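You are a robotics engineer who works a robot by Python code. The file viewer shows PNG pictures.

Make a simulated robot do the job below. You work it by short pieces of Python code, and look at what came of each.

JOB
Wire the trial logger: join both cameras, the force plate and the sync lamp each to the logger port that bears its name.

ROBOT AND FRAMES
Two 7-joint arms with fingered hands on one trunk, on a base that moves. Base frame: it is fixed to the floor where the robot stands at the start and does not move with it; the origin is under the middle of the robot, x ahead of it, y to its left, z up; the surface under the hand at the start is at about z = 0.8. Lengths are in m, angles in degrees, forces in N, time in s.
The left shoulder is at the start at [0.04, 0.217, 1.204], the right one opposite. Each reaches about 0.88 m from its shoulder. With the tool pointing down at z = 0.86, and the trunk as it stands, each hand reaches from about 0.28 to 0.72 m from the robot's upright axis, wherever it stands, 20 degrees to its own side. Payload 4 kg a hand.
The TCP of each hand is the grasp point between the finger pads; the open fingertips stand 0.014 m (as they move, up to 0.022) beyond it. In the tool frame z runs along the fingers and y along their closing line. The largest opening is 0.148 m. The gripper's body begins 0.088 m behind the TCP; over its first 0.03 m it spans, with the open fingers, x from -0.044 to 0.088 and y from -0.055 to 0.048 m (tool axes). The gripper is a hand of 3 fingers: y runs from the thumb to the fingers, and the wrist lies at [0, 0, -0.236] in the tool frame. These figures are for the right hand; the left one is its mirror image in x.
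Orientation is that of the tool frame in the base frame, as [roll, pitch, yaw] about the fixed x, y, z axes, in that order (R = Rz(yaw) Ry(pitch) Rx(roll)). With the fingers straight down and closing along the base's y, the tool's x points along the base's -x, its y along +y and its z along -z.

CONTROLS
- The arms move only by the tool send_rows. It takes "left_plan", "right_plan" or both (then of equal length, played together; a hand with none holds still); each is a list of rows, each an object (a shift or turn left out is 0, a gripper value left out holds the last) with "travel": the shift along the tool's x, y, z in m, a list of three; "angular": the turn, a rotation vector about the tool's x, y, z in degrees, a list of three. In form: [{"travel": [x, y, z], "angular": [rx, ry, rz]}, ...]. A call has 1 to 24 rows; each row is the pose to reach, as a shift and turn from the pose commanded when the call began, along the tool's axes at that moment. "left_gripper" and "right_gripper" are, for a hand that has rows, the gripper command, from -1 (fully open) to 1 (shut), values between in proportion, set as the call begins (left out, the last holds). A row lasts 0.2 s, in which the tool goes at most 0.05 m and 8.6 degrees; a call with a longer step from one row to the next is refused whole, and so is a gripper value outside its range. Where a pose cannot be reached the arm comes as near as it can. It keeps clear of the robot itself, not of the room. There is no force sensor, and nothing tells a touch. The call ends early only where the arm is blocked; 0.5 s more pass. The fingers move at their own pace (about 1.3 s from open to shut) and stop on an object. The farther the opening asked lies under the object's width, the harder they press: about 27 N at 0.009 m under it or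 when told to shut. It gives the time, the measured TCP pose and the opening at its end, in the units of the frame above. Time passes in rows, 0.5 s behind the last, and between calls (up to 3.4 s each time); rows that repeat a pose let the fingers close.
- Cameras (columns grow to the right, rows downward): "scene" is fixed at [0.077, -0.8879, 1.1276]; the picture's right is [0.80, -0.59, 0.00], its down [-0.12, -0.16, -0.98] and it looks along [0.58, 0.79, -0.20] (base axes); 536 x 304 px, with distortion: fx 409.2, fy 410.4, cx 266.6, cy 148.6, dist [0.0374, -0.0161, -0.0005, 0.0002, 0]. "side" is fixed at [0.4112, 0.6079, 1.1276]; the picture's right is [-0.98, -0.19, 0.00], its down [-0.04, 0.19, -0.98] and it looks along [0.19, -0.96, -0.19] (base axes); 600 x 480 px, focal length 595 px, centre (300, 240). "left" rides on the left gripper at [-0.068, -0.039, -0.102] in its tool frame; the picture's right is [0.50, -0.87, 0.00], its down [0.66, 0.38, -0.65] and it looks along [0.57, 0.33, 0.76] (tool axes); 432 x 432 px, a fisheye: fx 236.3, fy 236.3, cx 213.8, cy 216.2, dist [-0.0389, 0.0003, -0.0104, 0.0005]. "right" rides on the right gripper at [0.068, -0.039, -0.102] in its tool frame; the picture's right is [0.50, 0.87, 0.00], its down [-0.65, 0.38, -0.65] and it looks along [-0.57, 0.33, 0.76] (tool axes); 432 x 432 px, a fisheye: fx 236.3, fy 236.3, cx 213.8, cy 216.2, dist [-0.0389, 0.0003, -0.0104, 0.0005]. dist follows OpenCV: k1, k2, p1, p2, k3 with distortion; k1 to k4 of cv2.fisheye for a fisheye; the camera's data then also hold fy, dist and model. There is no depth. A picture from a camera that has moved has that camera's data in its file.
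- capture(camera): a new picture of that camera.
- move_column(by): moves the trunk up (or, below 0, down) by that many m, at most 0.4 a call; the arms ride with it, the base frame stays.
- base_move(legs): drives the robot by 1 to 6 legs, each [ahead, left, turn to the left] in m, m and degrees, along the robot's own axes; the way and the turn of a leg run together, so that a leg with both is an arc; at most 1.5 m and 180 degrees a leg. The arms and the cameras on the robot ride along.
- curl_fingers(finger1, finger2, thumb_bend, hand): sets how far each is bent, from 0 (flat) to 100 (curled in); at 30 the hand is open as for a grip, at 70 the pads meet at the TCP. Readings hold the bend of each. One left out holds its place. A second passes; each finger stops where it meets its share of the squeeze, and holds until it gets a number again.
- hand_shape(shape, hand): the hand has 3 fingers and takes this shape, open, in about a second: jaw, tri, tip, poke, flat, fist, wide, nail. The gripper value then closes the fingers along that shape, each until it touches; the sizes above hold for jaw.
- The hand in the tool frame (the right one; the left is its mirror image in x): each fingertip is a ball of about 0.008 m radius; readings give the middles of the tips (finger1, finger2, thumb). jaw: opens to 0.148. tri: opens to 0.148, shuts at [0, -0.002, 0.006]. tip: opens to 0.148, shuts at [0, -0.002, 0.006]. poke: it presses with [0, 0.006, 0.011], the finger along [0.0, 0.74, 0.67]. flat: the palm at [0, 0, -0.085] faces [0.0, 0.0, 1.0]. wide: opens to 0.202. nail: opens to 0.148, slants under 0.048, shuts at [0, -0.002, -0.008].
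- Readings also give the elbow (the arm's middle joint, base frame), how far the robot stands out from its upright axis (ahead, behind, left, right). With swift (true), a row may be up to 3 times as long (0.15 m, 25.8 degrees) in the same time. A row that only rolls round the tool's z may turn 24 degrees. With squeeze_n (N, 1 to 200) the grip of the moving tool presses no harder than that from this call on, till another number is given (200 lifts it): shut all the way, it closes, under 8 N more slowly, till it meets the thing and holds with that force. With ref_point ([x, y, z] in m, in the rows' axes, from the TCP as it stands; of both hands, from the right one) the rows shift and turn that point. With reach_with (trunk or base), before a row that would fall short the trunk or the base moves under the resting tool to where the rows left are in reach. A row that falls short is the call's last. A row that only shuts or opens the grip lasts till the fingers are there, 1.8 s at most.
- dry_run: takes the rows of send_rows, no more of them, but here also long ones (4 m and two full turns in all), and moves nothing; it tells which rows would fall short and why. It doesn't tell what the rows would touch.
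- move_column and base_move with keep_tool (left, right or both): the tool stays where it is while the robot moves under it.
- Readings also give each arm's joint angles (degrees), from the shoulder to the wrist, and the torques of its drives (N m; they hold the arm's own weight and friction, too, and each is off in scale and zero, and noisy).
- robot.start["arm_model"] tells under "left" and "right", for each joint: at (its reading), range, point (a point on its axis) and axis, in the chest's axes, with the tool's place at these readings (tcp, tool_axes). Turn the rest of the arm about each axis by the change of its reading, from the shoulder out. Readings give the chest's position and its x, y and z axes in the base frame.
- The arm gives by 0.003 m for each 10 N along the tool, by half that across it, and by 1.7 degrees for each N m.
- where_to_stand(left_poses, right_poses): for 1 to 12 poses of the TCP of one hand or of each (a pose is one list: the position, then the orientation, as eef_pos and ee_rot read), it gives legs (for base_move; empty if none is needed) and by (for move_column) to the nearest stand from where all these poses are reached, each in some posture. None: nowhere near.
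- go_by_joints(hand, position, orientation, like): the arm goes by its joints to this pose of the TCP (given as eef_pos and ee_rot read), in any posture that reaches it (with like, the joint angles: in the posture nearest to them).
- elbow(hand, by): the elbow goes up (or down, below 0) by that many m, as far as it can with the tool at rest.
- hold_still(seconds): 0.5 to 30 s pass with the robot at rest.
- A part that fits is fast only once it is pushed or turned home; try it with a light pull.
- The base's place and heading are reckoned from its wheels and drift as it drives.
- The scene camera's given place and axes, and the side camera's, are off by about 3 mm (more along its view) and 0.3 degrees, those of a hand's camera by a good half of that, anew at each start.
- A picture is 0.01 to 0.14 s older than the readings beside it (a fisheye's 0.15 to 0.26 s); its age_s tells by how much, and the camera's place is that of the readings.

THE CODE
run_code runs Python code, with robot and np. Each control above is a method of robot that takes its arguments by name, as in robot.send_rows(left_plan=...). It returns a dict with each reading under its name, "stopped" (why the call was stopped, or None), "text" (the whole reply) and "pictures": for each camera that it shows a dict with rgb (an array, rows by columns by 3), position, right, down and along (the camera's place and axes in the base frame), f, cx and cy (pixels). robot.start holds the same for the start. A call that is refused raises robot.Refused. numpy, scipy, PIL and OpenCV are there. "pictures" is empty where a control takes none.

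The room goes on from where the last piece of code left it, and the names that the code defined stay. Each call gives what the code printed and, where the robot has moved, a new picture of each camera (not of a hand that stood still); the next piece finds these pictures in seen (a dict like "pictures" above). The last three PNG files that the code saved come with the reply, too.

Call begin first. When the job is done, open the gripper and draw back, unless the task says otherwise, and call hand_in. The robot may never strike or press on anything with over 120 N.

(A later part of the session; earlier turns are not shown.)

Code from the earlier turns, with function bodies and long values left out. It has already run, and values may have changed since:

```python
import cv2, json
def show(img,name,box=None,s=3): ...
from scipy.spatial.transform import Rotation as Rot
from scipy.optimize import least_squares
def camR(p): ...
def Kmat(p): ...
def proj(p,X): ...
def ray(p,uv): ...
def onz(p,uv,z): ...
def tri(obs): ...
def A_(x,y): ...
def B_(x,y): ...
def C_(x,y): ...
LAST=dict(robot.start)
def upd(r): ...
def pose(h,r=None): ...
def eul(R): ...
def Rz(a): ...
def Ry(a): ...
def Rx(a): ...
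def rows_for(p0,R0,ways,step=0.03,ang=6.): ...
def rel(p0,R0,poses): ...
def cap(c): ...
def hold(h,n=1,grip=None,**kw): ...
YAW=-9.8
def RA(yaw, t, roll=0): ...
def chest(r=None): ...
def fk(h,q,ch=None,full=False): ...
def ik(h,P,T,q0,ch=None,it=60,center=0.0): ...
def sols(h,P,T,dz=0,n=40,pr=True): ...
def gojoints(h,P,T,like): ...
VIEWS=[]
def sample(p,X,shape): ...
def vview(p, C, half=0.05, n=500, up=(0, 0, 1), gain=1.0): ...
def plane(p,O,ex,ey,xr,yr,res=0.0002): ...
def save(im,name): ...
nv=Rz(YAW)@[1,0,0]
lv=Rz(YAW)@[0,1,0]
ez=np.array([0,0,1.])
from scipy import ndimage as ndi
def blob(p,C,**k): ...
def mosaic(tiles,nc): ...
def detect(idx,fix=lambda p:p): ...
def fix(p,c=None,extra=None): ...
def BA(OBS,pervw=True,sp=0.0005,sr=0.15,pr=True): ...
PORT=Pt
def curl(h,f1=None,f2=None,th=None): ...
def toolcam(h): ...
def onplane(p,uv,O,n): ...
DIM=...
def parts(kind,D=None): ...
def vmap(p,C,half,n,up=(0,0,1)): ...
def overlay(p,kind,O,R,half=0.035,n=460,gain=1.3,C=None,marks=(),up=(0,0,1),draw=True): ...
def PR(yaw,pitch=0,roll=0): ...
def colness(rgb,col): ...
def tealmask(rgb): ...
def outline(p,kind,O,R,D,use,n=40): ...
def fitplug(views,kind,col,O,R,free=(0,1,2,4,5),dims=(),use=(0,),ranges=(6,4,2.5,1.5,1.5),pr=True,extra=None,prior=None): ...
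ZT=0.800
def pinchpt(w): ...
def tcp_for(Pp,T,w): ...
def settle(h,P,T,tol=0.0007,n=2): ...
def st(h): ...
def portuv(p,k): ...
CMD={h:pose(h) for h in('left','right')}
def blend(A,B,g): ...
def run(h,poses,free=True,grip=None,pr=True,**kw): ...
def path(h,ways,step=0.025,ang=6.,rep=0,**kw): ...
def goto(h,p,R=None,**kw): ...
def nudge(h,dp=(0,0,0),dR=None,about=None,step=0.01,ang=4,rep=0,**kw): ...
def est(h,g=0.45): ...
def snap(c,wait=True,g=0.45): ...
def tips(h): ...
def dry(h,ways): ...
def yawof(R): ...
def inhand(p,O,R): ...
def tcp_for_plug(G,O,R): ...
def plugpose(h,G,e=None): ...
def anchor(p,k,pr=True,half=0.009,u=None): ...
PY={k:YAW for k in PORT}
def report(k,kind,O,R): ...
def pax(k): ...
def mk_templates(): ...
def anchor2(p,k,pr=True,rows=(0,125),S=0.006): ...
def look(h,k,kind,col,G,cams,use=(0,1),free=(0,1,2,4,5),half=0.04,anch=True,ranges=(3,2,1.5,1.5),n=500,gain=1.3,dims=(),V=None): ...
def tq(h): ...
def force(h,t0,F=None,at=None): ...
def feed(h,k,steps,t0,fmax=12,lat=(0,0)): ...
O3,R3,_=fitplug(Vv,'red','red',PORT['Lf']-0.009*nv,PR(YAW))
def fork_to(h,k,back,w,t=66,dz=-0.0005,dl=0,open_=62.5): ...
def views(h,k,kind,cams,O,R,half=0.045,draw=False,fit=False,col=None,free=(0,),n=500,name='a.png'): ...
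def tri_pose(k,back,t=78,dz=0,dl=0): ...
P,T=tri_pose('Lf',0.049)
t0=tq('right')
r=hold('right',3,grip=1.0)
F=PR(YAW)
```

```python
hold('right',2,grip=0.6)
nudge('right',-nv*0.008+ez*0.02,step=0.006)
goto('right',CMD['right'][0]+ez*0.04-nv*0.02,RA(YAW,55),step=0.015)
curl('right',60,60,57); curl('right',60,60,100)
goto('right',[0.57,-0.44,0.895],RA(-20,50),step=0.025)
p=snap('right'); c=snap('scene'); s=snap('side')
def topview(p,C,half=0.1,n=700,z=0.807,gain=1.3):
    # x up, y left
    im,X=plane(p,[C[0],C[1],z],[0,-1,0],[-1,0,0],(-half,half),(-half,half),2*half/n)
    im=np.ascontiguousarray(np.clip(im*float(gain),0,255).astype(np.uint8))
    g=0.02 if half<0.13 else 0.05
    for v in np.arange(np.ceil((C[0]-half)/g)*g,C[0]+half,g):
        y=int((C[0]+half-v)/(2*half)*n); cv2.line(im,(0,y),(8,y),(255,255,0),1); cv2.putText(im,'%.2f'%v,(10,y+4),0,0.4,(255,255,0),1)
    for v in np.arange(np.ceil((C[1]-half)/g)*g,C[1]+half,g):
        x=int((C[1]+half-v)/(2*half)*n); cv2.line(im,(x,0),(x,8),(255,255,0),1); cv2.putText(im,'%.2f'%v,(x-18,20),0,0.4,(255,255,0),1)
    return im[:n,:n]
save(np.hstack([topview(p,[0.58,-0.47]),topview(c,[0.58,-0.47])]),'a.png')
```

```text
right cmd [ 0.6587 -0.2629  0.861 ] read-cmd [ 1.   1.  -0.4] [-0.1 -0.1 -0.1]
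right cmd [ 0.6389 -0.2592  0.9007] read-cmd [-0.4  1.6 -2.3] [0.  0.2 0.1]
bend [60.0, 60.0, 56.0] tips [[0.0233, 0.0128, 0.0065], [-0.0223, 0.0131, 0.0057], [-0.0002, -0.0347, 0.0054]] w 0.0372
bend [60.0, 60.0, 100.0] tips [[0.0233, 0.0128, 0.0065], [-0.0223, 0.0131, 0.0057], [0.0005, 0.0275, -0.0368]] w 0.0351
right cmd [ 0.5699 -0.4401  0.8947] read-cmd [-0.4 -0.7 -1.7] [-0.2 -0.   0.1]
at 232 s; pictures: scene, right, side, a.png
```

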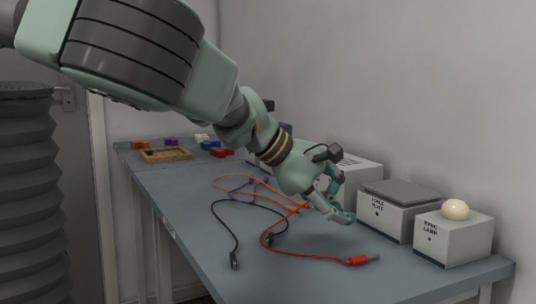

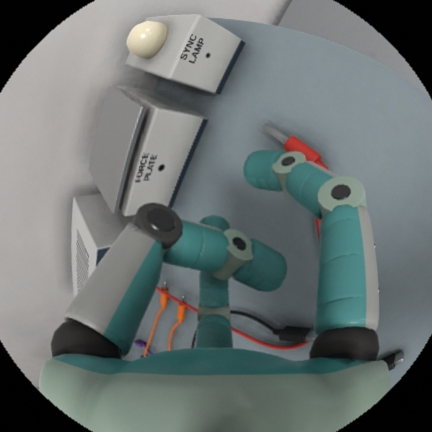

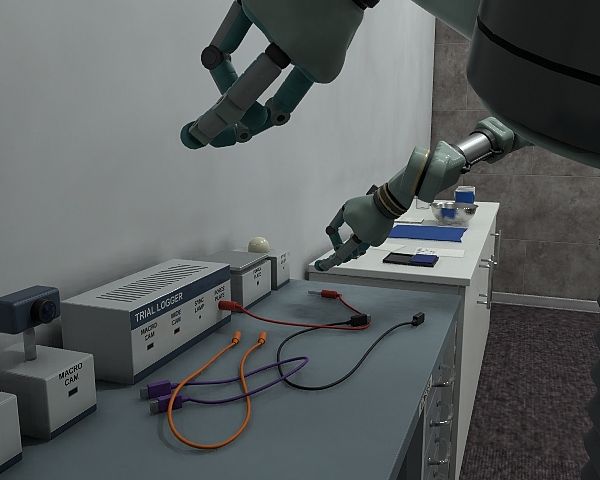

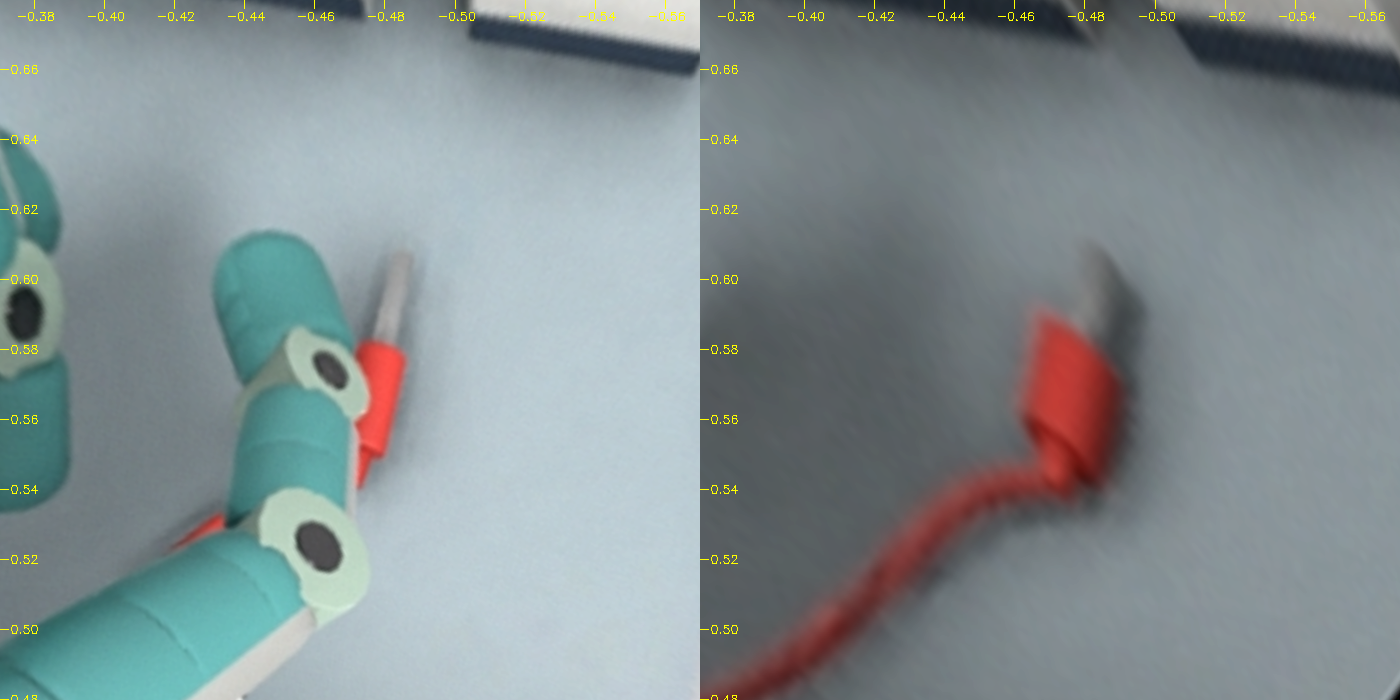

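```python
def bend_for(x): return 64+(0.016-x)/0.00132   # tip centre half spacing -> bend
def hover(h,kind,col,O,R,w,back,t=50,zc=None,use=(0,1),hz=0.028,cams=(),opn=0.0045):
    T=RA(yawof(R),t); Pp=O-back*R[:,0]; Pp[2]=ZT+hz
    goto(h,tcp_for(Pp+ez*0.015,T,w),T,step=0.02); b=bend_for(w/2+0.008+opn); curl(h,b,b,100)
    goto(h,tcp_for(Pp,T,w),T,step=0.01)
    V=[snap(h,g=0.35)]+[snap(c,wait=False) for c in cams]
    O,R,_=fitplug(V,kind,col,O,R,free=(0,1,5),use=use)
    save(np.hstack([overlay(q,kind,O,R,0.045,600,marks=tips(h)) for q in V]),'b.png'); return O,R
def pinch(h,kind,col,O,R,w,back,t=50,zlow=0.0095,over=3.0,lift=0.02,show_=True):
    T=RA(yawof(R),t); Pp=O-back*R[:,0]
    Pp[2]=(CMD[h][0]+CMD[h][1]@pinchpt(w))[2]; goto(h,tcp_for(Pp,T,w),T,pr=False)
    Pp[2]=ZT+zlow+0.008; goto(h,tcp_for(Pp,T,w),T,step=0.005,free=False,pr=False); t0=tq(h)
    Pp[2]=ZT+zlow+0.0025; goto(h,tcp_for(Pp,T,w),T,step=0.005,free=False,pr=False); print('F',np.round(force(h,t0),1))
    b=bend_for(w/2+0.008); curl(h,b-0.3,b-0.3)
    Pp[2]=ZT+zlow; goto(h,tcp_for(Pp,T,w),T,step=0.005,free=False); print('F',np.round(force(h,t0),1))
    pa=snap(h); curl(h,b+over,b+over); pb=snap(h)
    nudge(h,ez*lift,step=0.004,free=False); print(LAST[h+'_bend'],LAST[h+'_fingertips'][:2])
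    pc=snap(h,g=0.3); O2,R2,_=fitplug([pc],kind,col,O+ez*lift,R,free=(0,1,5),use=(0,))
    save(mosaic([overlay(q,kind,o,r,0.04,500) for q,o,r in((pa,O,R),(pb,O,R),(pc,O2,R2))],3),'a.png')
    return inhand(pc,O2,R2)
O,R=hover('right','red','red',np.array([0.580,-0.479,0.807]),PR(-12),0.014,0.018)
G=pinch('right','red','red',O,R,0.014,0.018)
```

```text
right cmd [ 0.5636 -0.4759  0.8537] read-cmd [-0.6 -2.7 -1.5] [ 0.   0.2 -0.2]
bend [61.0, 61.0, 100.0] tips [[0.0218, 0.0117, 0.006], [-0.0212, 0.0117, 0.0064], [-0.0001, 0.0287, -0.0388]] w 0.0366
right cmd [ 0.5636 -0.4756  0.8391] read-cmd [-0.9 -0.1  0.6] [ 0.   0.2 -0.2]
O [ 0.5788 -0.4789  0.807 ] ypr [-12.4   0.    0. ] {} n [105] med 0.21 sd [0.12 0.07 0.27]
F [ 3.1 -0.6 -2.1]
bend [64.0, 64.0, 100.0] tips [[0.0157, 0.0106, 0.006], [-0.0158, 0.0105, 0.006], [-0.0008, 0.0289, -0.0378]] w 0.0356
right cmd [ 0.5625 -0.4753  0.8205] read-cmd [0.7 0.5 0.4] [0.  0.2 0.2]
F [ 1.1 -0.3 -0.7]
bend [66.0, 66.0, 100.0] tips [[0.0133, 0.0056, 0.0066], [-0.0132, 0.0055, 0.0072], [-0.0008, 0.0289, -0.0378]] w 0.037
right cmd [ 0.5625 -0.4753  0.8405] read-cmd [ 1.2 -1.2 -1.7] [0.  0.2 0.2]
[66.0, 66.0, 100.0] [[0.0126, 0.007, 0.0075], [-0.0132, 0.0055, 0.0072]]
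O [ 0.5802 -0.4781  0.827 ] ypr [-13.1   0.    0. ] {} n [54] med 0.21 sd [0.12 0.12 0.59]
at 244 s; pictures: scene, right, side, b.png, a.png
```

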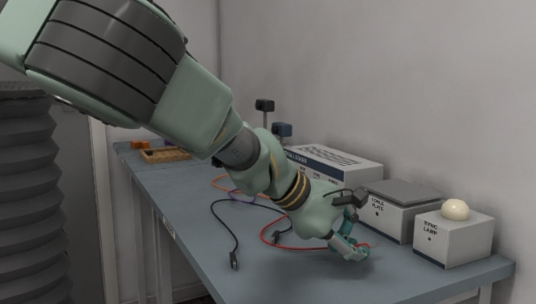

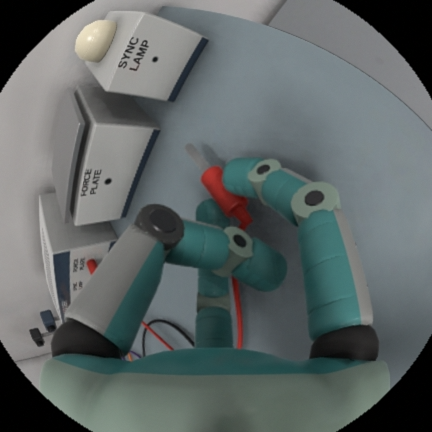

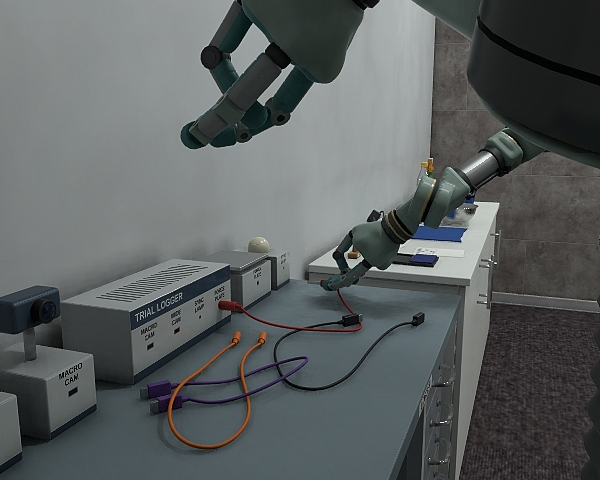

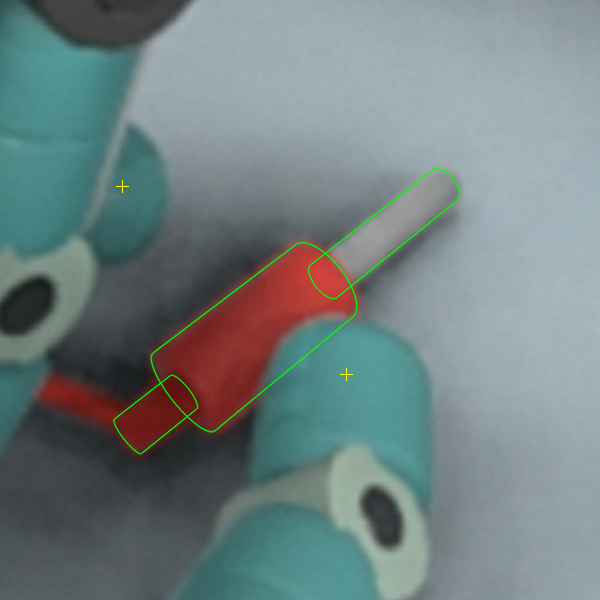

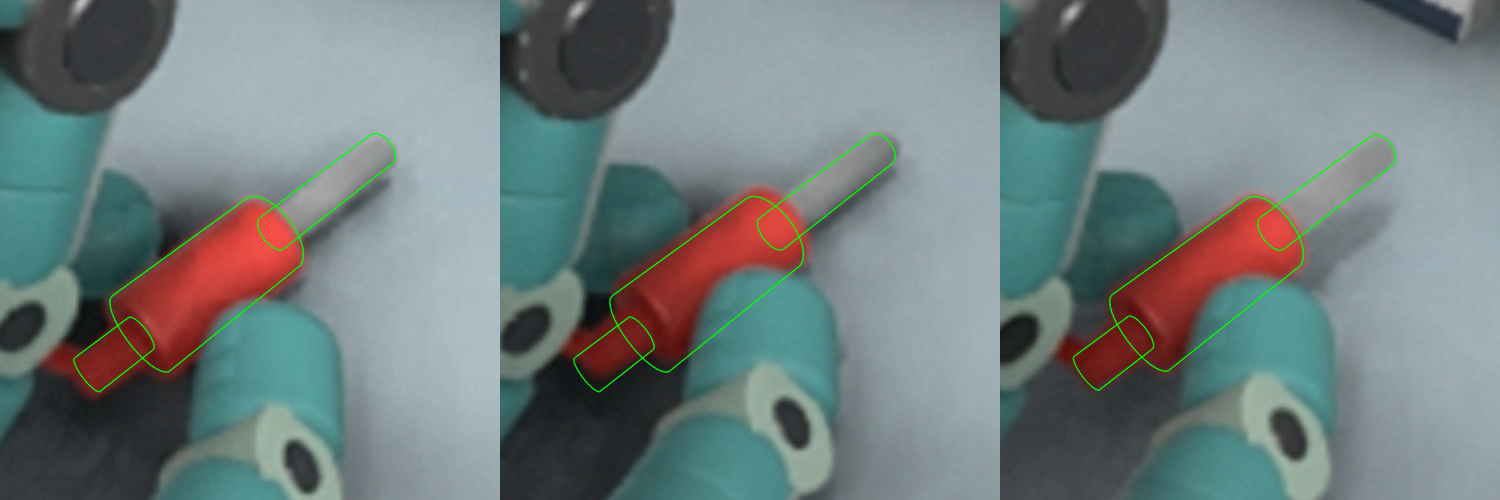

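```python
def panel_yaw(p,k,w):
    im,X=plane(p,PORT[k],-lv,-ez,(-w,w),(0.022,0.040),0.0002); g=ndi.gaussian_filter(im.astype(float).mean(2),2); tm=ndi.binary_dilation(tealmask(im)&(im[...,1].astype(int)>im[...,2].astype(int)-3),iterations=8)
    pts=[]
    for x in range(0,g.shape[1],3):
        d=g[:-4,x]-g[4:,x]; i=d.argmax()
        if d[i]>12 and 2<i<len(d)-3 and not tm[i,x]:
            w_=np.clip(d[i-3:i+4]-0.7*d[i],0,None); y=i+2+w_@np.arange(-3,4)/w_.sum(); Xp=X[0,x]-ez*0.0002*y
            dd=Xp-p['position']; pts.append(p['position']+dd*(0.808-p['position'][2])/dd[2])
    if len(pts)<40: return None
    pts=np.array(pts); s=least_squares(lambda a:(pts[:,0]-a[0]-a[1]*(pts[:,1]-PORT[k][1]))*1000,[PORT[k][0],0.17],loss='cauchy',f_scale=0.2)
    return round(-np.degrees(np.arctan(s.x[1])),1),len(pts),round(float(np.median(np.abs(s.fun))),2)
for k,w in (('Df',0.045),('Ds',0.028),('Dm',0.028),('Dw',0.028),('Ls',0.08)):
    out=[]
    for i,v in enumerate(VIEWS):
        if v['cam'] in CMD and np.linalg.norm(v['position']-PORT[k])<0.25 and v['position'][2]>0.92:
            uv=proj(v,PORT[k]-ez*0.03)[0]
            if np.hypot(*(uv-215))<195 and uv[1]<220:
                r=panel_yaw(fix(v),k,w)
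                if r and r[2]<0.15: out.append((i,float(r[0]),r[1]))
    print(k,out)
```

```text
Df [(6, -9.6, 116)]
Ds [(7, -9.7, 86), (20, -9.7, 94), (22, -9.8, 94), (23, -9.9, 94), (24, -9.8, 94), (25, -9.8, 94), (26, -9.7, 94), (27, -9.8, 94), (28, -9.8, 94), (29, -10.0, 94), (30, -9.9, 94), (31, -9.9, 94), (32, -9.8, 94), (33, -9.9, 94), (34, -9.9, 94), (35, -9.8, 94), (40, -10.1, 94), (44, -10.1, 94), (48, -9.9, 94), (86, -9.7, 94), (89, -9.7, 94), (92, -9.9, 94)]
Dm [(13, -9.7, 94)]
Dw [(12, -9.7, 94)]
Ls [(53, -9.6, 123), (56, -9.7, 128), (68, -9.6, 238)]
at 244 s; pictures: none, as the robot has not moved
```

```python
def approach(h,k,kind,G,standoff=0.009,up=0.02):
    F=PR(PY[k]); P,T=tcp_for_plug(G,PORT[k]-(DIM[kind]['pl']+standoff)*F[:,0],F)
    P0_,T0_=CMD[h]; z=max(P0_[2],P[2]+up)
    path(h,[(np.r_[P0_[:2],z],T0_),(np.r_[(P-0.02*F[:,0])[:2],z],T),(P-0.012*F[:,0],T),(P,T)],step=0.012,ang=4)
    print(LAST[h+'_bend'],LAST[h+'_joint angles'])
approach('right','Df','red',G,up=0.01)
G1,O2,R2,e,a=look('right','Df','red','red',G,['right','side','scene'])
```

```text
right cmd [ 0.6333 -0.4063  0.8533] read-cmd [1.1 0.8 1.4] [-0.1 -0.  -0.1]
[66.0, 66.0, 100.0] [68.0, 59.2, -94.7, 95.3, 34.4, -52.0, -84.7]
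right anchor shift mm [ 0.5 -0.2  0.5] ncc 0.96
O [ 0.6511 -0.4082  0.8405] ypr [-10.7   0.2  -0.1] {} n [90, 23, 18] med 0.13 sd [0.27 0.19 0.29 0.95 0.64]
tip (ahead,left,up) mm [-8.43 -0.8   0.35] yaw,pitch(down+),roll [-0.9  0.2 -0.1]
in hand [-0.8 -0.5 21.9] change [0.6 0.8 0.2] [-0.9  0.2 -0. ]
at 248 s; pictures: scene, right, side, a.png
```

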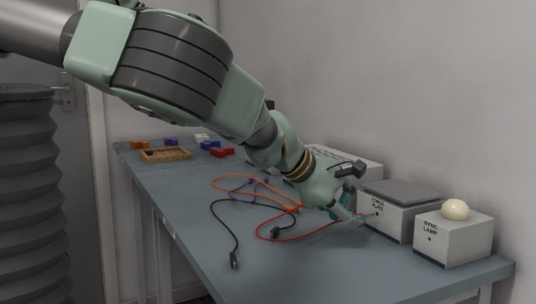

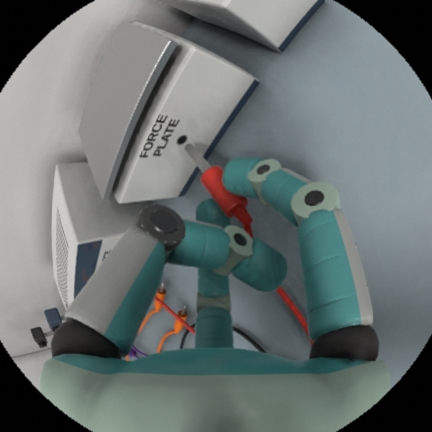

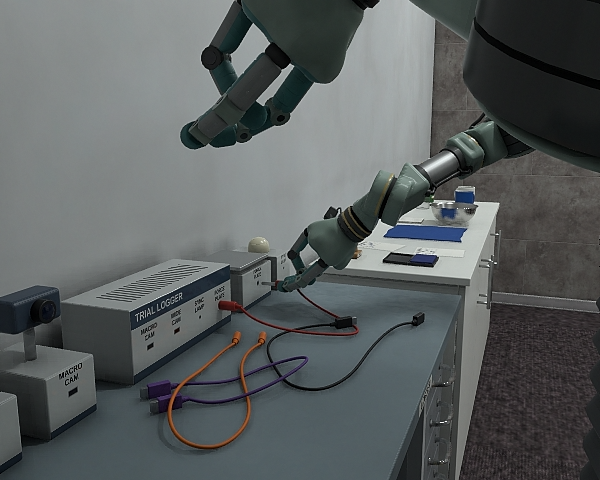

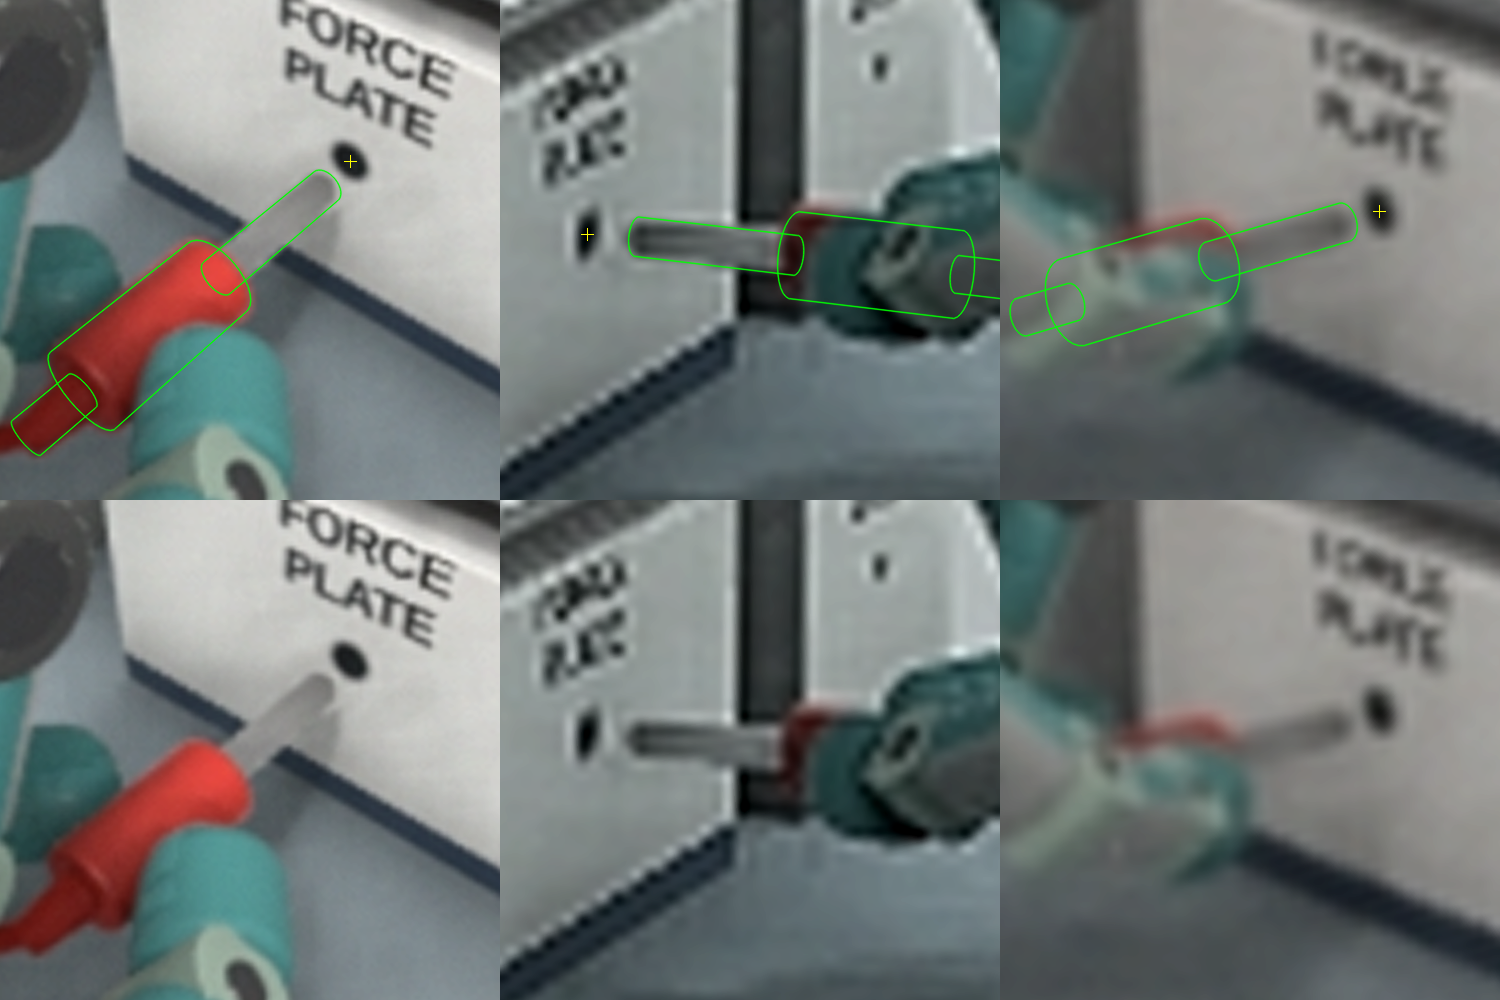

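```python
def correct(h,k,kind,O,R,e,a,adv,ga=0.7,roll=False):
    F=PR(PY[k]); tip=O+R[:,0]*DIM[kind]['pl']; aa=np.array(a)*ga
    if not roll: aa[2]=0
    dR=F@Rot.from_euler('ZYX',aa,degrees=True).as_matrix().T@F.T
    nudge(h,F@np.array([adv,-e[1],-e[2]]),dR,about=tip,free=False,step=0.004)
correct('right','Df','red',O2,R2,e,a,0.004); t0=tq('right')
feed('right','Df',[2,2,2,2,2,2,3,3,2,2],t0,fmax=6.5)
Vv,O3=views('right','Df','red',['right','side','scene'],PORT['Df']-0.012*nv,F,fit=True,col='red',free=(0,),draw=True)
```

```text
right cmd [ 0.6372 -0.4067  0.8529] read-cmd [ 1.1 -0.2 -0.1] [-0.3 -0.1  0.3]
fed 2 F [ 0.  -0.2 -0.2] read-cmd [0.4 0.3 0.7] [66.0, 66.0, 100.0]
fed 4 F [-0.2 -0.1 -0.3] read-cmd [ 1.2  1.1 -0.5] [66.0, 66.0, 100.0]
fed 6 F [-1.9 -0.2  0.7] read-cmd [0.9 1.  0.6] [66.0, 66.0, 100.0]
fed 8 F [-2.5 -0.5  1.5] read-cmd [-0.2 -0.4 -1.2] [66.0, 66.0, 100.0]
fed 10 F [-2.1 -0.   1.3] read-cmd [-0.  -0.9 -0.9] [66.0, 66.0, 100.0]
fed 12 F [-1.7 -0.4  0.5] read-cmd [-0.   0.3 -1.3] [66.0, 66.0, 100.0]
fed 15 F [-4.2 -0.6  1.1] read-cmd [-0.6  2.4 -1. ] [66.0, 66.0, 100.0]
fed 18 F [-5.7 -0.7  1. ] read-cmd [-2.5 -0.2  0.7] [66.0, 66.0, 100.0]
fed 20 F [-4.3 -0.8  0. ] read-cmd [-0.8  1.5  0.7] [66.0, 66.0, 100.0]
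fed 22 F [-5.8 -1.   1. ] read-cmd [-1.7  1.8  1.8] [66.0, 66.0, 100.0]
right anchor shift mm [-0.5  1.5  0.3] ncc 0.95
O [ 0.6739 -0.4118  0.8401] ypr [-9.8  0.   0. ] {} n [55, 6, 7] med 0.30 sd [0.09]
gap mm 13.3
at 257 s; pictures: scene, right, side, a.png
```

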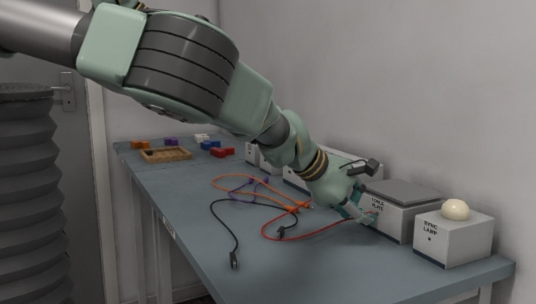

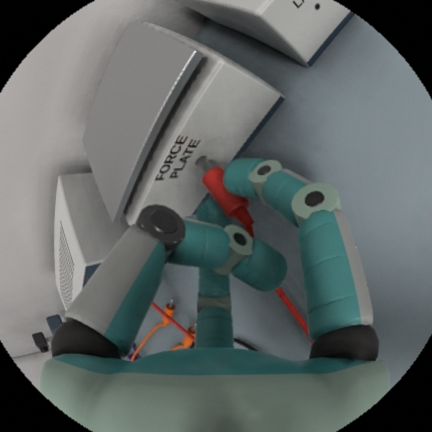

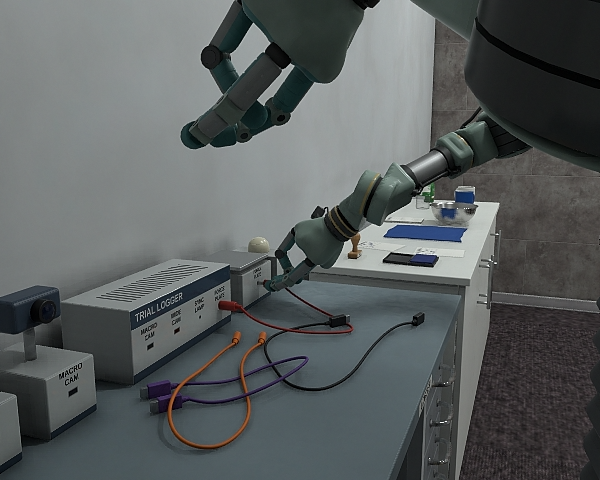

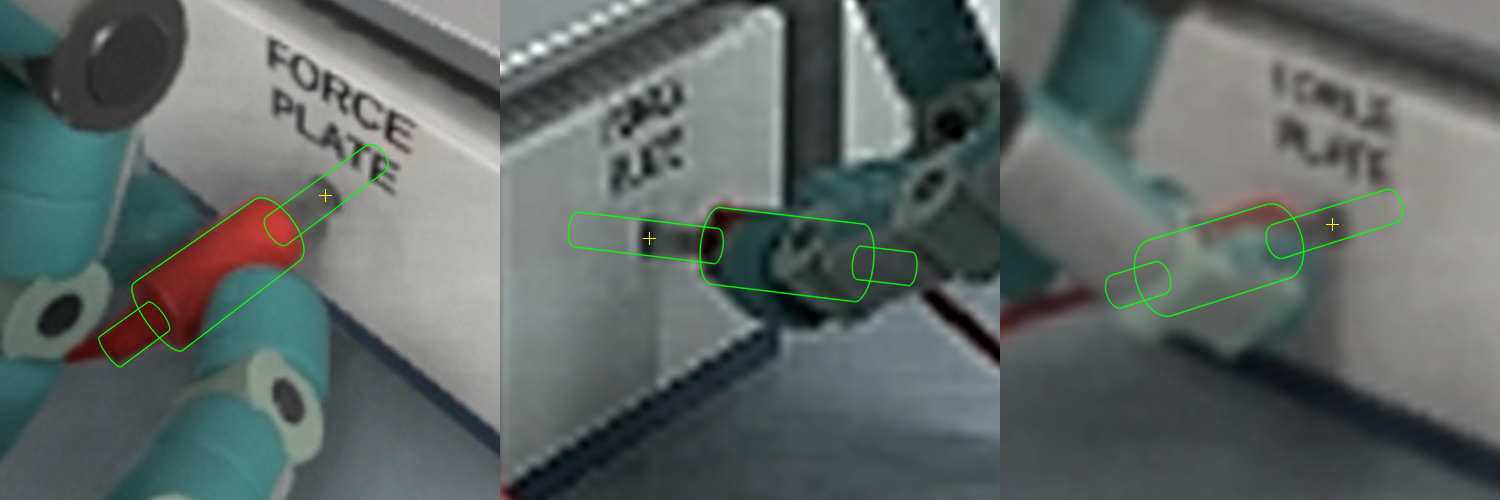

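```python
def release_to_tri(h,k,kind,gap,t=78,opn=59,extra=0.0085,dz=-0.0005):
    F=PR(PY[k]); n=F[:,0]
    nudge(h,-n*0.0012,free=False); curl(h,opn,opn)
    nudge(h,-n*0.004+ez*0.012,step=0.006); nudge(h,-n*0.022+ez*0.02,step=0.01)
    curl(h,60,60,58)
    P,T=tri_pose(k,gap+DIM[kind]['L']+extra,t,dz=dz)
    path(h,[(P+ez*0.03-n*0.004,T),(P,T)],step=0.007,ang=4,grip=0.62); print(LAST[h+'_joint angles'])
release_to_tri('right','Df','red',0.0133)
Vv,O3=views('right','Df','red',['right','side','scene'],O3,F,fit=True,col='red',free=(0,1,2),draw=True)
```

```text
right cmd [ 0.6577 -0.4102  0.8529] read-cmd [-0.2  1.9  2.1] [0.  0.1 0.1]
bend [59.0, 59.0, 100.0] tips [[0.0251, 0.0141, 0.0062], [-0.0254, 0.0136, 0.0062], [-0.0003, 0.0292, -0.038]] w 0.0381
right cmd [ 0.6539 -0.4096  0.8652] read-cmd [ 0.8 -0.2  1.9] [-0.1  0.1  0. ]
right cmd [ 0.6322 -0.406   0.8853] read-cmd [-0.5 -1.1  1.1] [-0.1  0.1  0. ]
bend [60.0, 60.0, 60.0] tips [[0.0226, 0.0137, 0.0058], [-0.0236, 0.0129, 0.0059], [-0.0004, -0.0178, -0.0009]] w 0.0237
right cmd [ 0.6324 -0.4047  0.8408] read-cmd [ 1.3 -0.5 -0.1] [ 0.2 -0.1 -0.1]
[44.2, 55.2, -82.2, 90.5, -21.8, -58.6, -46.1]
right anchor shift mm [0.3 0.5 1.5] ncc 0.91
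O [ 0.674  -0.4115  0.8395] ypr [-9.8  0.   0. ] {} n [82, 31, 26] med 0.28 sd [0.38 0.19 0.17]
gap mm 13.3
at 266 s; pictures: scene, right, side, a.png
```

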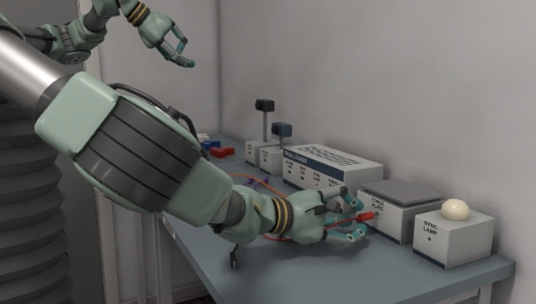

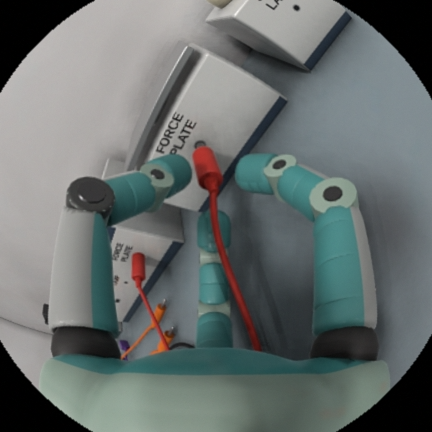

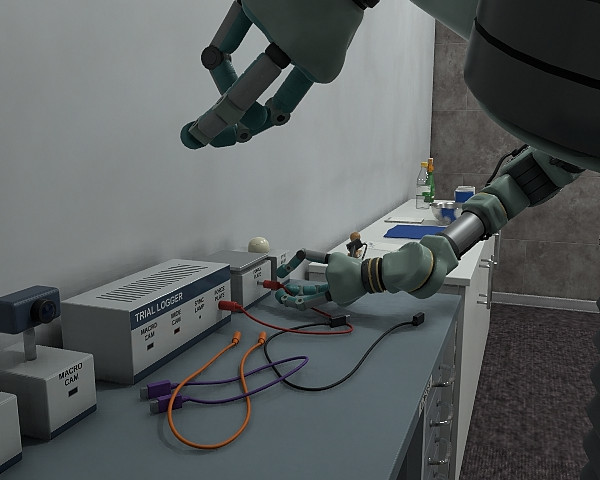

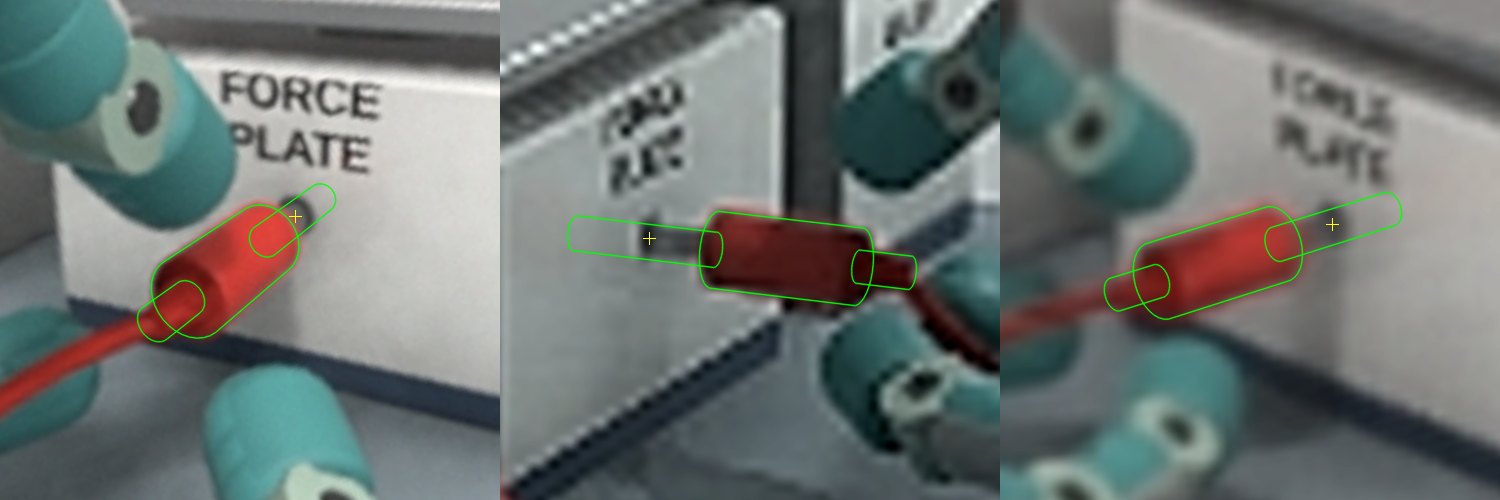

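```python
nudge('right',nv*0.001-ez*0.0005,free=False); t0=tq('right')
r=hold('right',3,grip=1.0); print(r['right_grip_width'],r['right_bend'],force('right',t0,F))
feed('right','Df',[2,2,2,2,2,2,2,2,2,1.5,1.5,1.5,1.5],t0,fmax=22)
Vv,O3=views('right','Df','red',['right','side','scene'],PORT['Df']-0.001*nv,F,fit=True,col='red',free=(0,1,2),draw=False)
```

```text
right cmd [ 0.6333 -0.4048  0.8403] read-cmd [-0.4 -0.3 -0.4] [ 0.2 -0.1 -0.1]
0.0005 [69.0, 70.0, 70.0] [2.7908 1.8434 1.1337]
fed 2 F [1.8 1.1 1.8] read-cmd [-2.  -0.4 -0.2] [70.0, 70.0, 70.0]
fed 4 F [-4.5  1.5  4.4] read-cmd [-3.7 -0.5 -0.4] [70.0, 71.0, 70.0]
fed 6 F [-7.4  1.1  5.2] read-cmd [-5.5  0.2 -0.3] [70.0, 71.0, 70.0]
fed 8 F [-12.6   0.8   6.9] read-cmd [-7.1  0.5 -0.1] [70.0, 71.0, 70.0]
fed 10 F [-14.1   1.4   6.3] read-cmd [-6.7  0.8  0.1] [70.0, 71.0, 69.0]
fed 12 F [-18.5   0.8   7.8] read-cmd [-9.3 -0.4 -0. ] [70.0, 71.0, 69.0]
fed 14 F [-21.1   0.3   8.6] read-cmd [-9.  -0.2  0.6] [70.0, 71.0, 69.0]
right anchor shift mm [-0.8  2.4 -0.7] ncc 0.91
O [ 0.6778 -0.4122  0.8399] ypr [-9.8  0.   0. ] {} n [43, 25, 21] med 0.29 sd [0.52 0.24 0.21]
gap mm 9.4
at 274 s; pictures: scene, right, side, a.png
```

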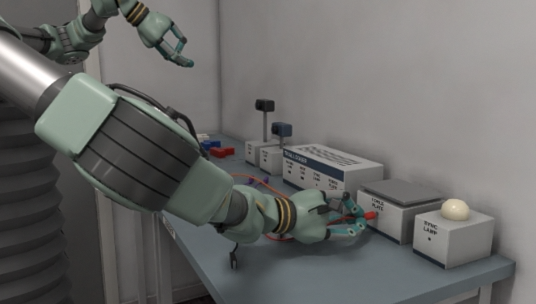

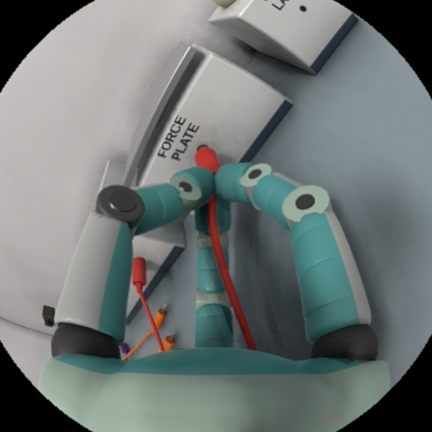

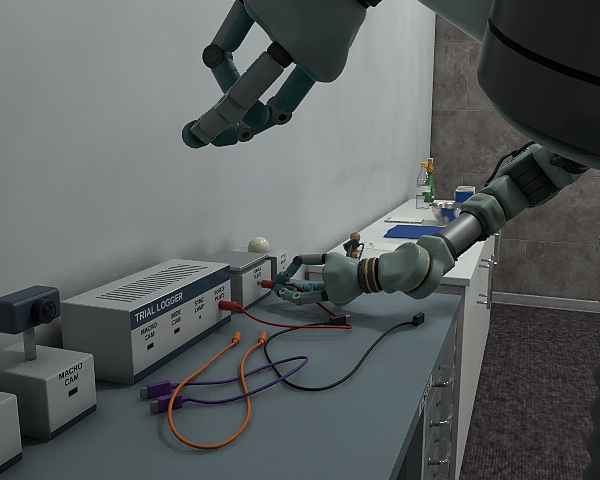

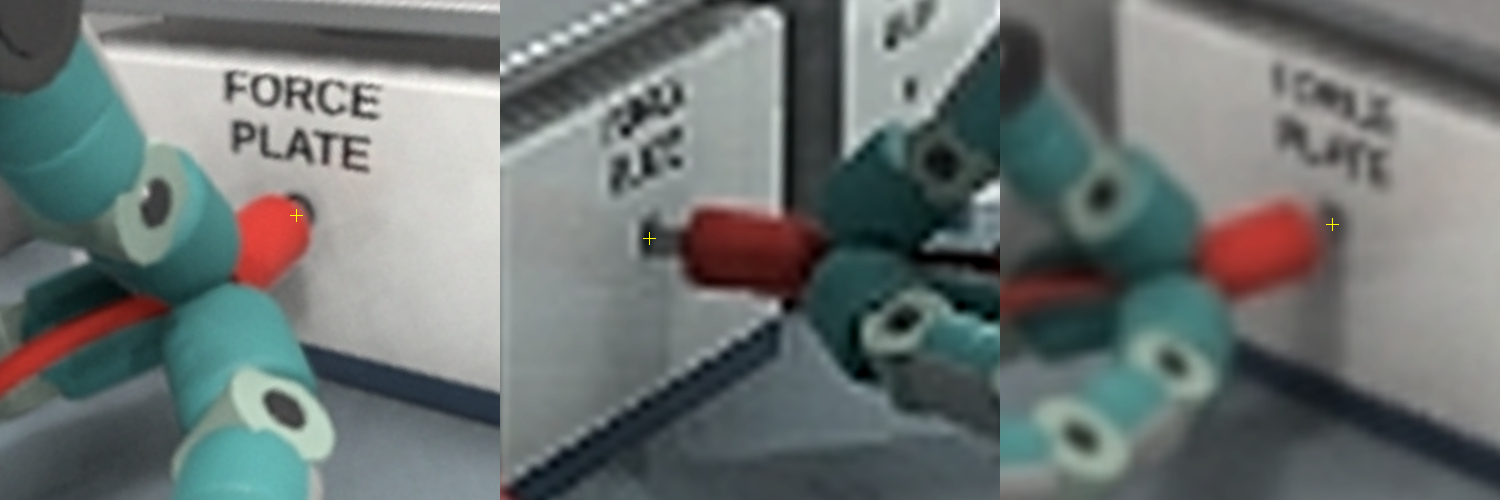

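```python
for d in (0.001,0.001):
    nudge('right',ez*d,free=False,pr=False); print(np.round(force('right',t0,F),1),np.round(F.T@(pose('right')[0]-CMD['right'][0])*1000,1))
Vv,O3=views('right','Df','red',['right','side','scene'],O3+0.003*nv,F,fit=True,col='red',free=(0,1,2),draw=False)
```

```text
[-12.    0.7   5.2] [-5.2  1.2 -0.2]
[-11.   -0.1   3.4] [-5.   1.4 -0.9]
right anchor shift mm [-0.4  1.4 -0.1] ncc 0.93
O [ 0.6816 -0.413   0.84  ] ypr [-9.8  0.   0. ] {} n [43, 24, 21] med 0.15 sd [0.42 0.19 0.17]
gap mm 5.5
at 276 s; pictures: scene, right, side, a.png
```

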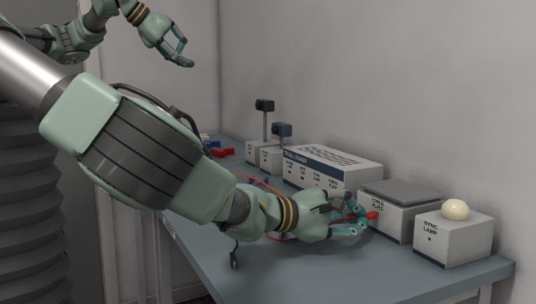

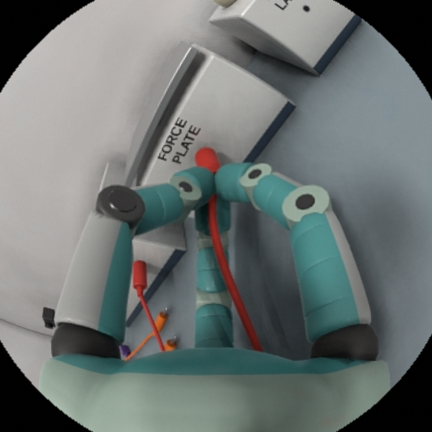

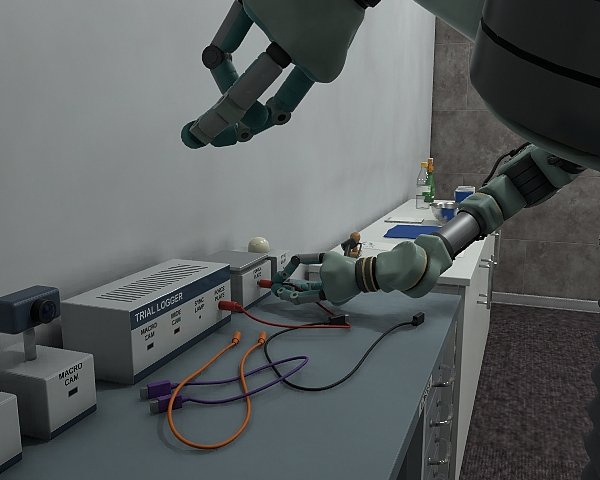

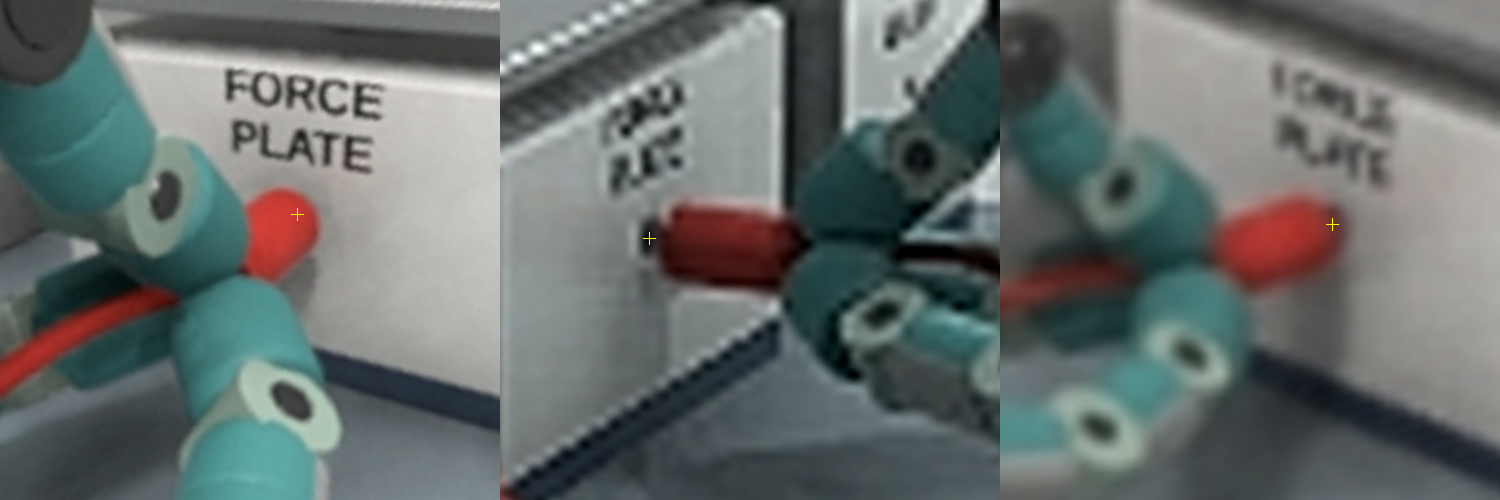

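```python
def push(h,k,steps,t0,fmax=24,kz=0.22,lim=0.7):
    F=PR(PY[k]); tot=0; f=force(h,t0,F)
    for s in steps:
        lat=np.clip(np.array([f[1],f[2]+0.1*f[0]])*kz,-lim,lim)
        nudge(h,F@np.array([s,*lat])*1e-3,free=False,pr=False,step=0.003); tot+=s; f=force(h,t0,F)
        print('fed',round(tot,1),'lat',np.round(lat,1),'F',np.round(f,1),'read-cmd',np.round(F.T@(pose(h)[0]-CMD[h][0])*1000,1),LAST[h+'_bend'])
        if np.linalg.norm(f)>fmax: break
    return tot
push('right','Df',[1.5]*9,t0,fmax=23)
Vv,O3=views('right','Df','red',['right','side','scene'],PORT['Df']-0.001*nv,F,fit=True,col='red',free=(0,1,2),draw=False)
```

```text
fed 1.5 lat [0.  0.4] F [-10.9  -0.    2.9] read-cmd [-4.3  1.1 -2. ] [70.0, 71.0, 70.0]
fed 3.0 lat [-0.   0.4] F [-10.3  -0.2   2.7] read-cmd [-4.5  0.8 -1.7] [70.0, 71.0, 70.0]
fed 4.5 lat [-0.   0.4] F [-11.6   0.    3.2] read-cmd [-4.6  1.8 -1.7] [70.0, 71.0, 70.0]
fed 6.0 lat [0.  0.5] F [-11.9  -0.1   3.5] read-cmd [-4.4  1.4 -1.8] [70.0, 71.0, 70.0]
fed 7.5 lat [-0.   0.5] F [-12.7   0.6   2.8] read-cmd [-5.5  1.5 -1.9] [70.0, 71.0, 70.0]
fed 9.0 lat [0.1 0.3] F [-17.1  -0.4   3.4] read-cmd [-6.9  1.4 -2.1] [70.0, 71.0, 70.0]
fed 10.5 lat [-0.1  0.4] F [-20.8  -0.    3.5] read-cmd [-9.6  0.2 -3.5] [70.0, 71.0, 70.0]
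fed 12.0 lat [-0.   0.3] F [-21.2   0.5   2.3] read-cmd [-11.1   0.1  -3.7] [70.0, 71.0, 70.0]
fed 13.5 lat [0.1 0. ] F [-26.6  -0.4   3.3] read-cmd [-12.5   0.1  -3.6] [70.0, 71.0, 70.0]
right anchor shift mm [-1.7  2.9 -2.9] ncc 0.89
O [ 0.6876 -0.4137  0.8405] ypr [-9.8  0.   0. ] {} n [41, 25, 21] med 0.26 sd [0.41 0.2  0.18]
gap mm -0.5
at 281 s; pictures: scene, right, side, a.png
```

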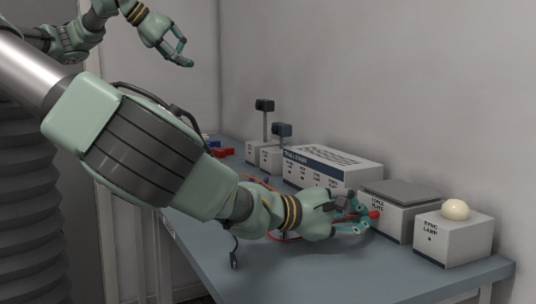

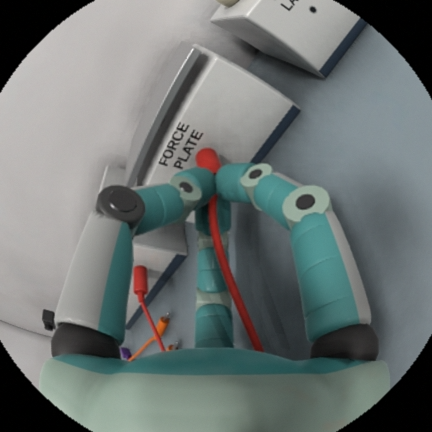

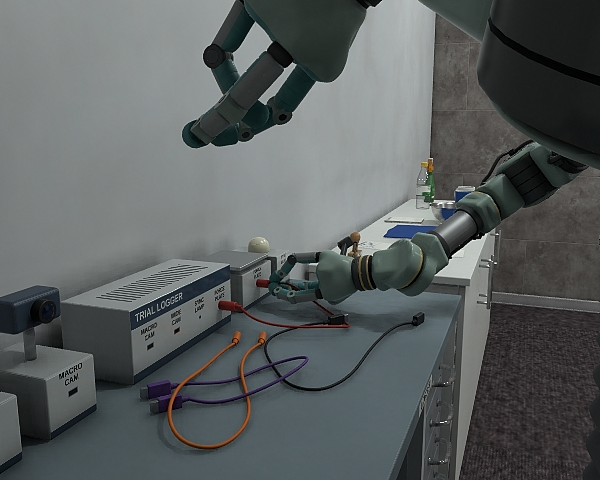

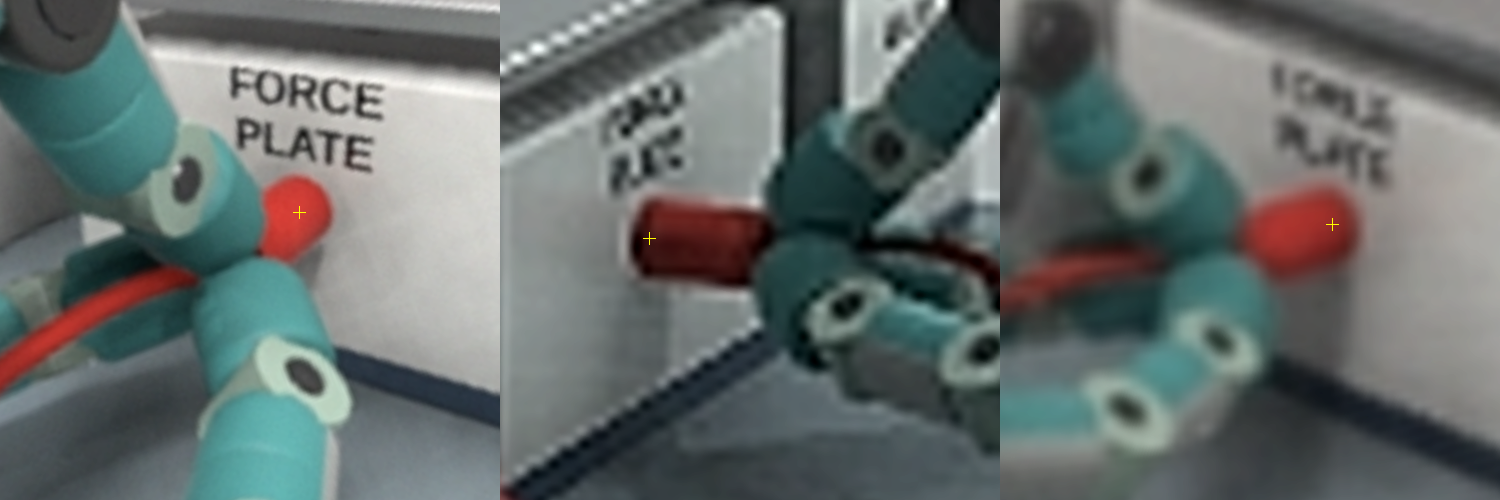

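```python
def letgo(h,k,unload):
    F=PR(PY[k]); n=F[:,0]
    nudge(h,unload,free=False,step=0.003); print('F',np.round(force(h,t0,F),1))
    hold(h,2,grip=0.6)
    nudge(h,-n*0.008+ez*0.02,step=0.006)
    goto(h,CMD[h][0]+ez*0.04-n*0.02,RA(YAW,55),step=0.015)
    curl(h,60,60,57); curl(h,60,60,100)
letgo('right','Df',-nv*0.012-ez*0.003)
goto('right',[0.55,-0.20,0.93],RA(-10,25),step=0.025); p=snap('right')
goto('left',[0.63,-0.03,0.93],RA(-10,30),step=0.025); p2=snap('left'); s=snap('side')
save(np.hstack([topview(p,[0.55,-0.30],0.2,750,gain=1.4),topview(p2,[0.62,-0.04],0.16,750,gain=1.6)]),'a.png')
show(s['rgb'],'b.png',(120,270,460,470),4)
```

```text
right cmd [ 0.6486 -0.4073  0.8425] read-cmd [ 0.1  1.4 -0. ] [ 0.  -0.3 -0.1]
F [1.6 0.6 1.5]
right cmd [ 0.6408 -0.4058  0.8625] read-cmd [-0.1  1.  -0.1] [-0.  -0.1  0. ]
right cmd [ 0.6209 -0.4022  0.9026] read-cmd [-0.9  1.6  0.8] [ 0.   0.1 -0.1]
bend [60.0, 60.0, 56.0] tips [[0.0235, 0.0136, 0.0063], [-0.0227, 0.0123, 0.0066], [0.0002, -0.0336, 0.0062]] w 0.0374
bend [60.0, 60.0, 100.0] tips [[0.0235, 0.0136, 0.0063], [-0.0227, 0.0123, 0.0066], [-0.0003, 0.027, -0.0355]] w 0.0351
right cmd [ 0.5501 -0.2     0.9302] read-cmd [ 0.4 -0.1  1.5] [-0.2 -0.3  0.1]
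left cmd [ 0.6296 -0.0298  0.9295] read-cmd [-1.1  0.7 -1.6] [-0.4  0.1  0.2]
at 295 s; pictures: scene, right, left, side, a.png, b.png
```

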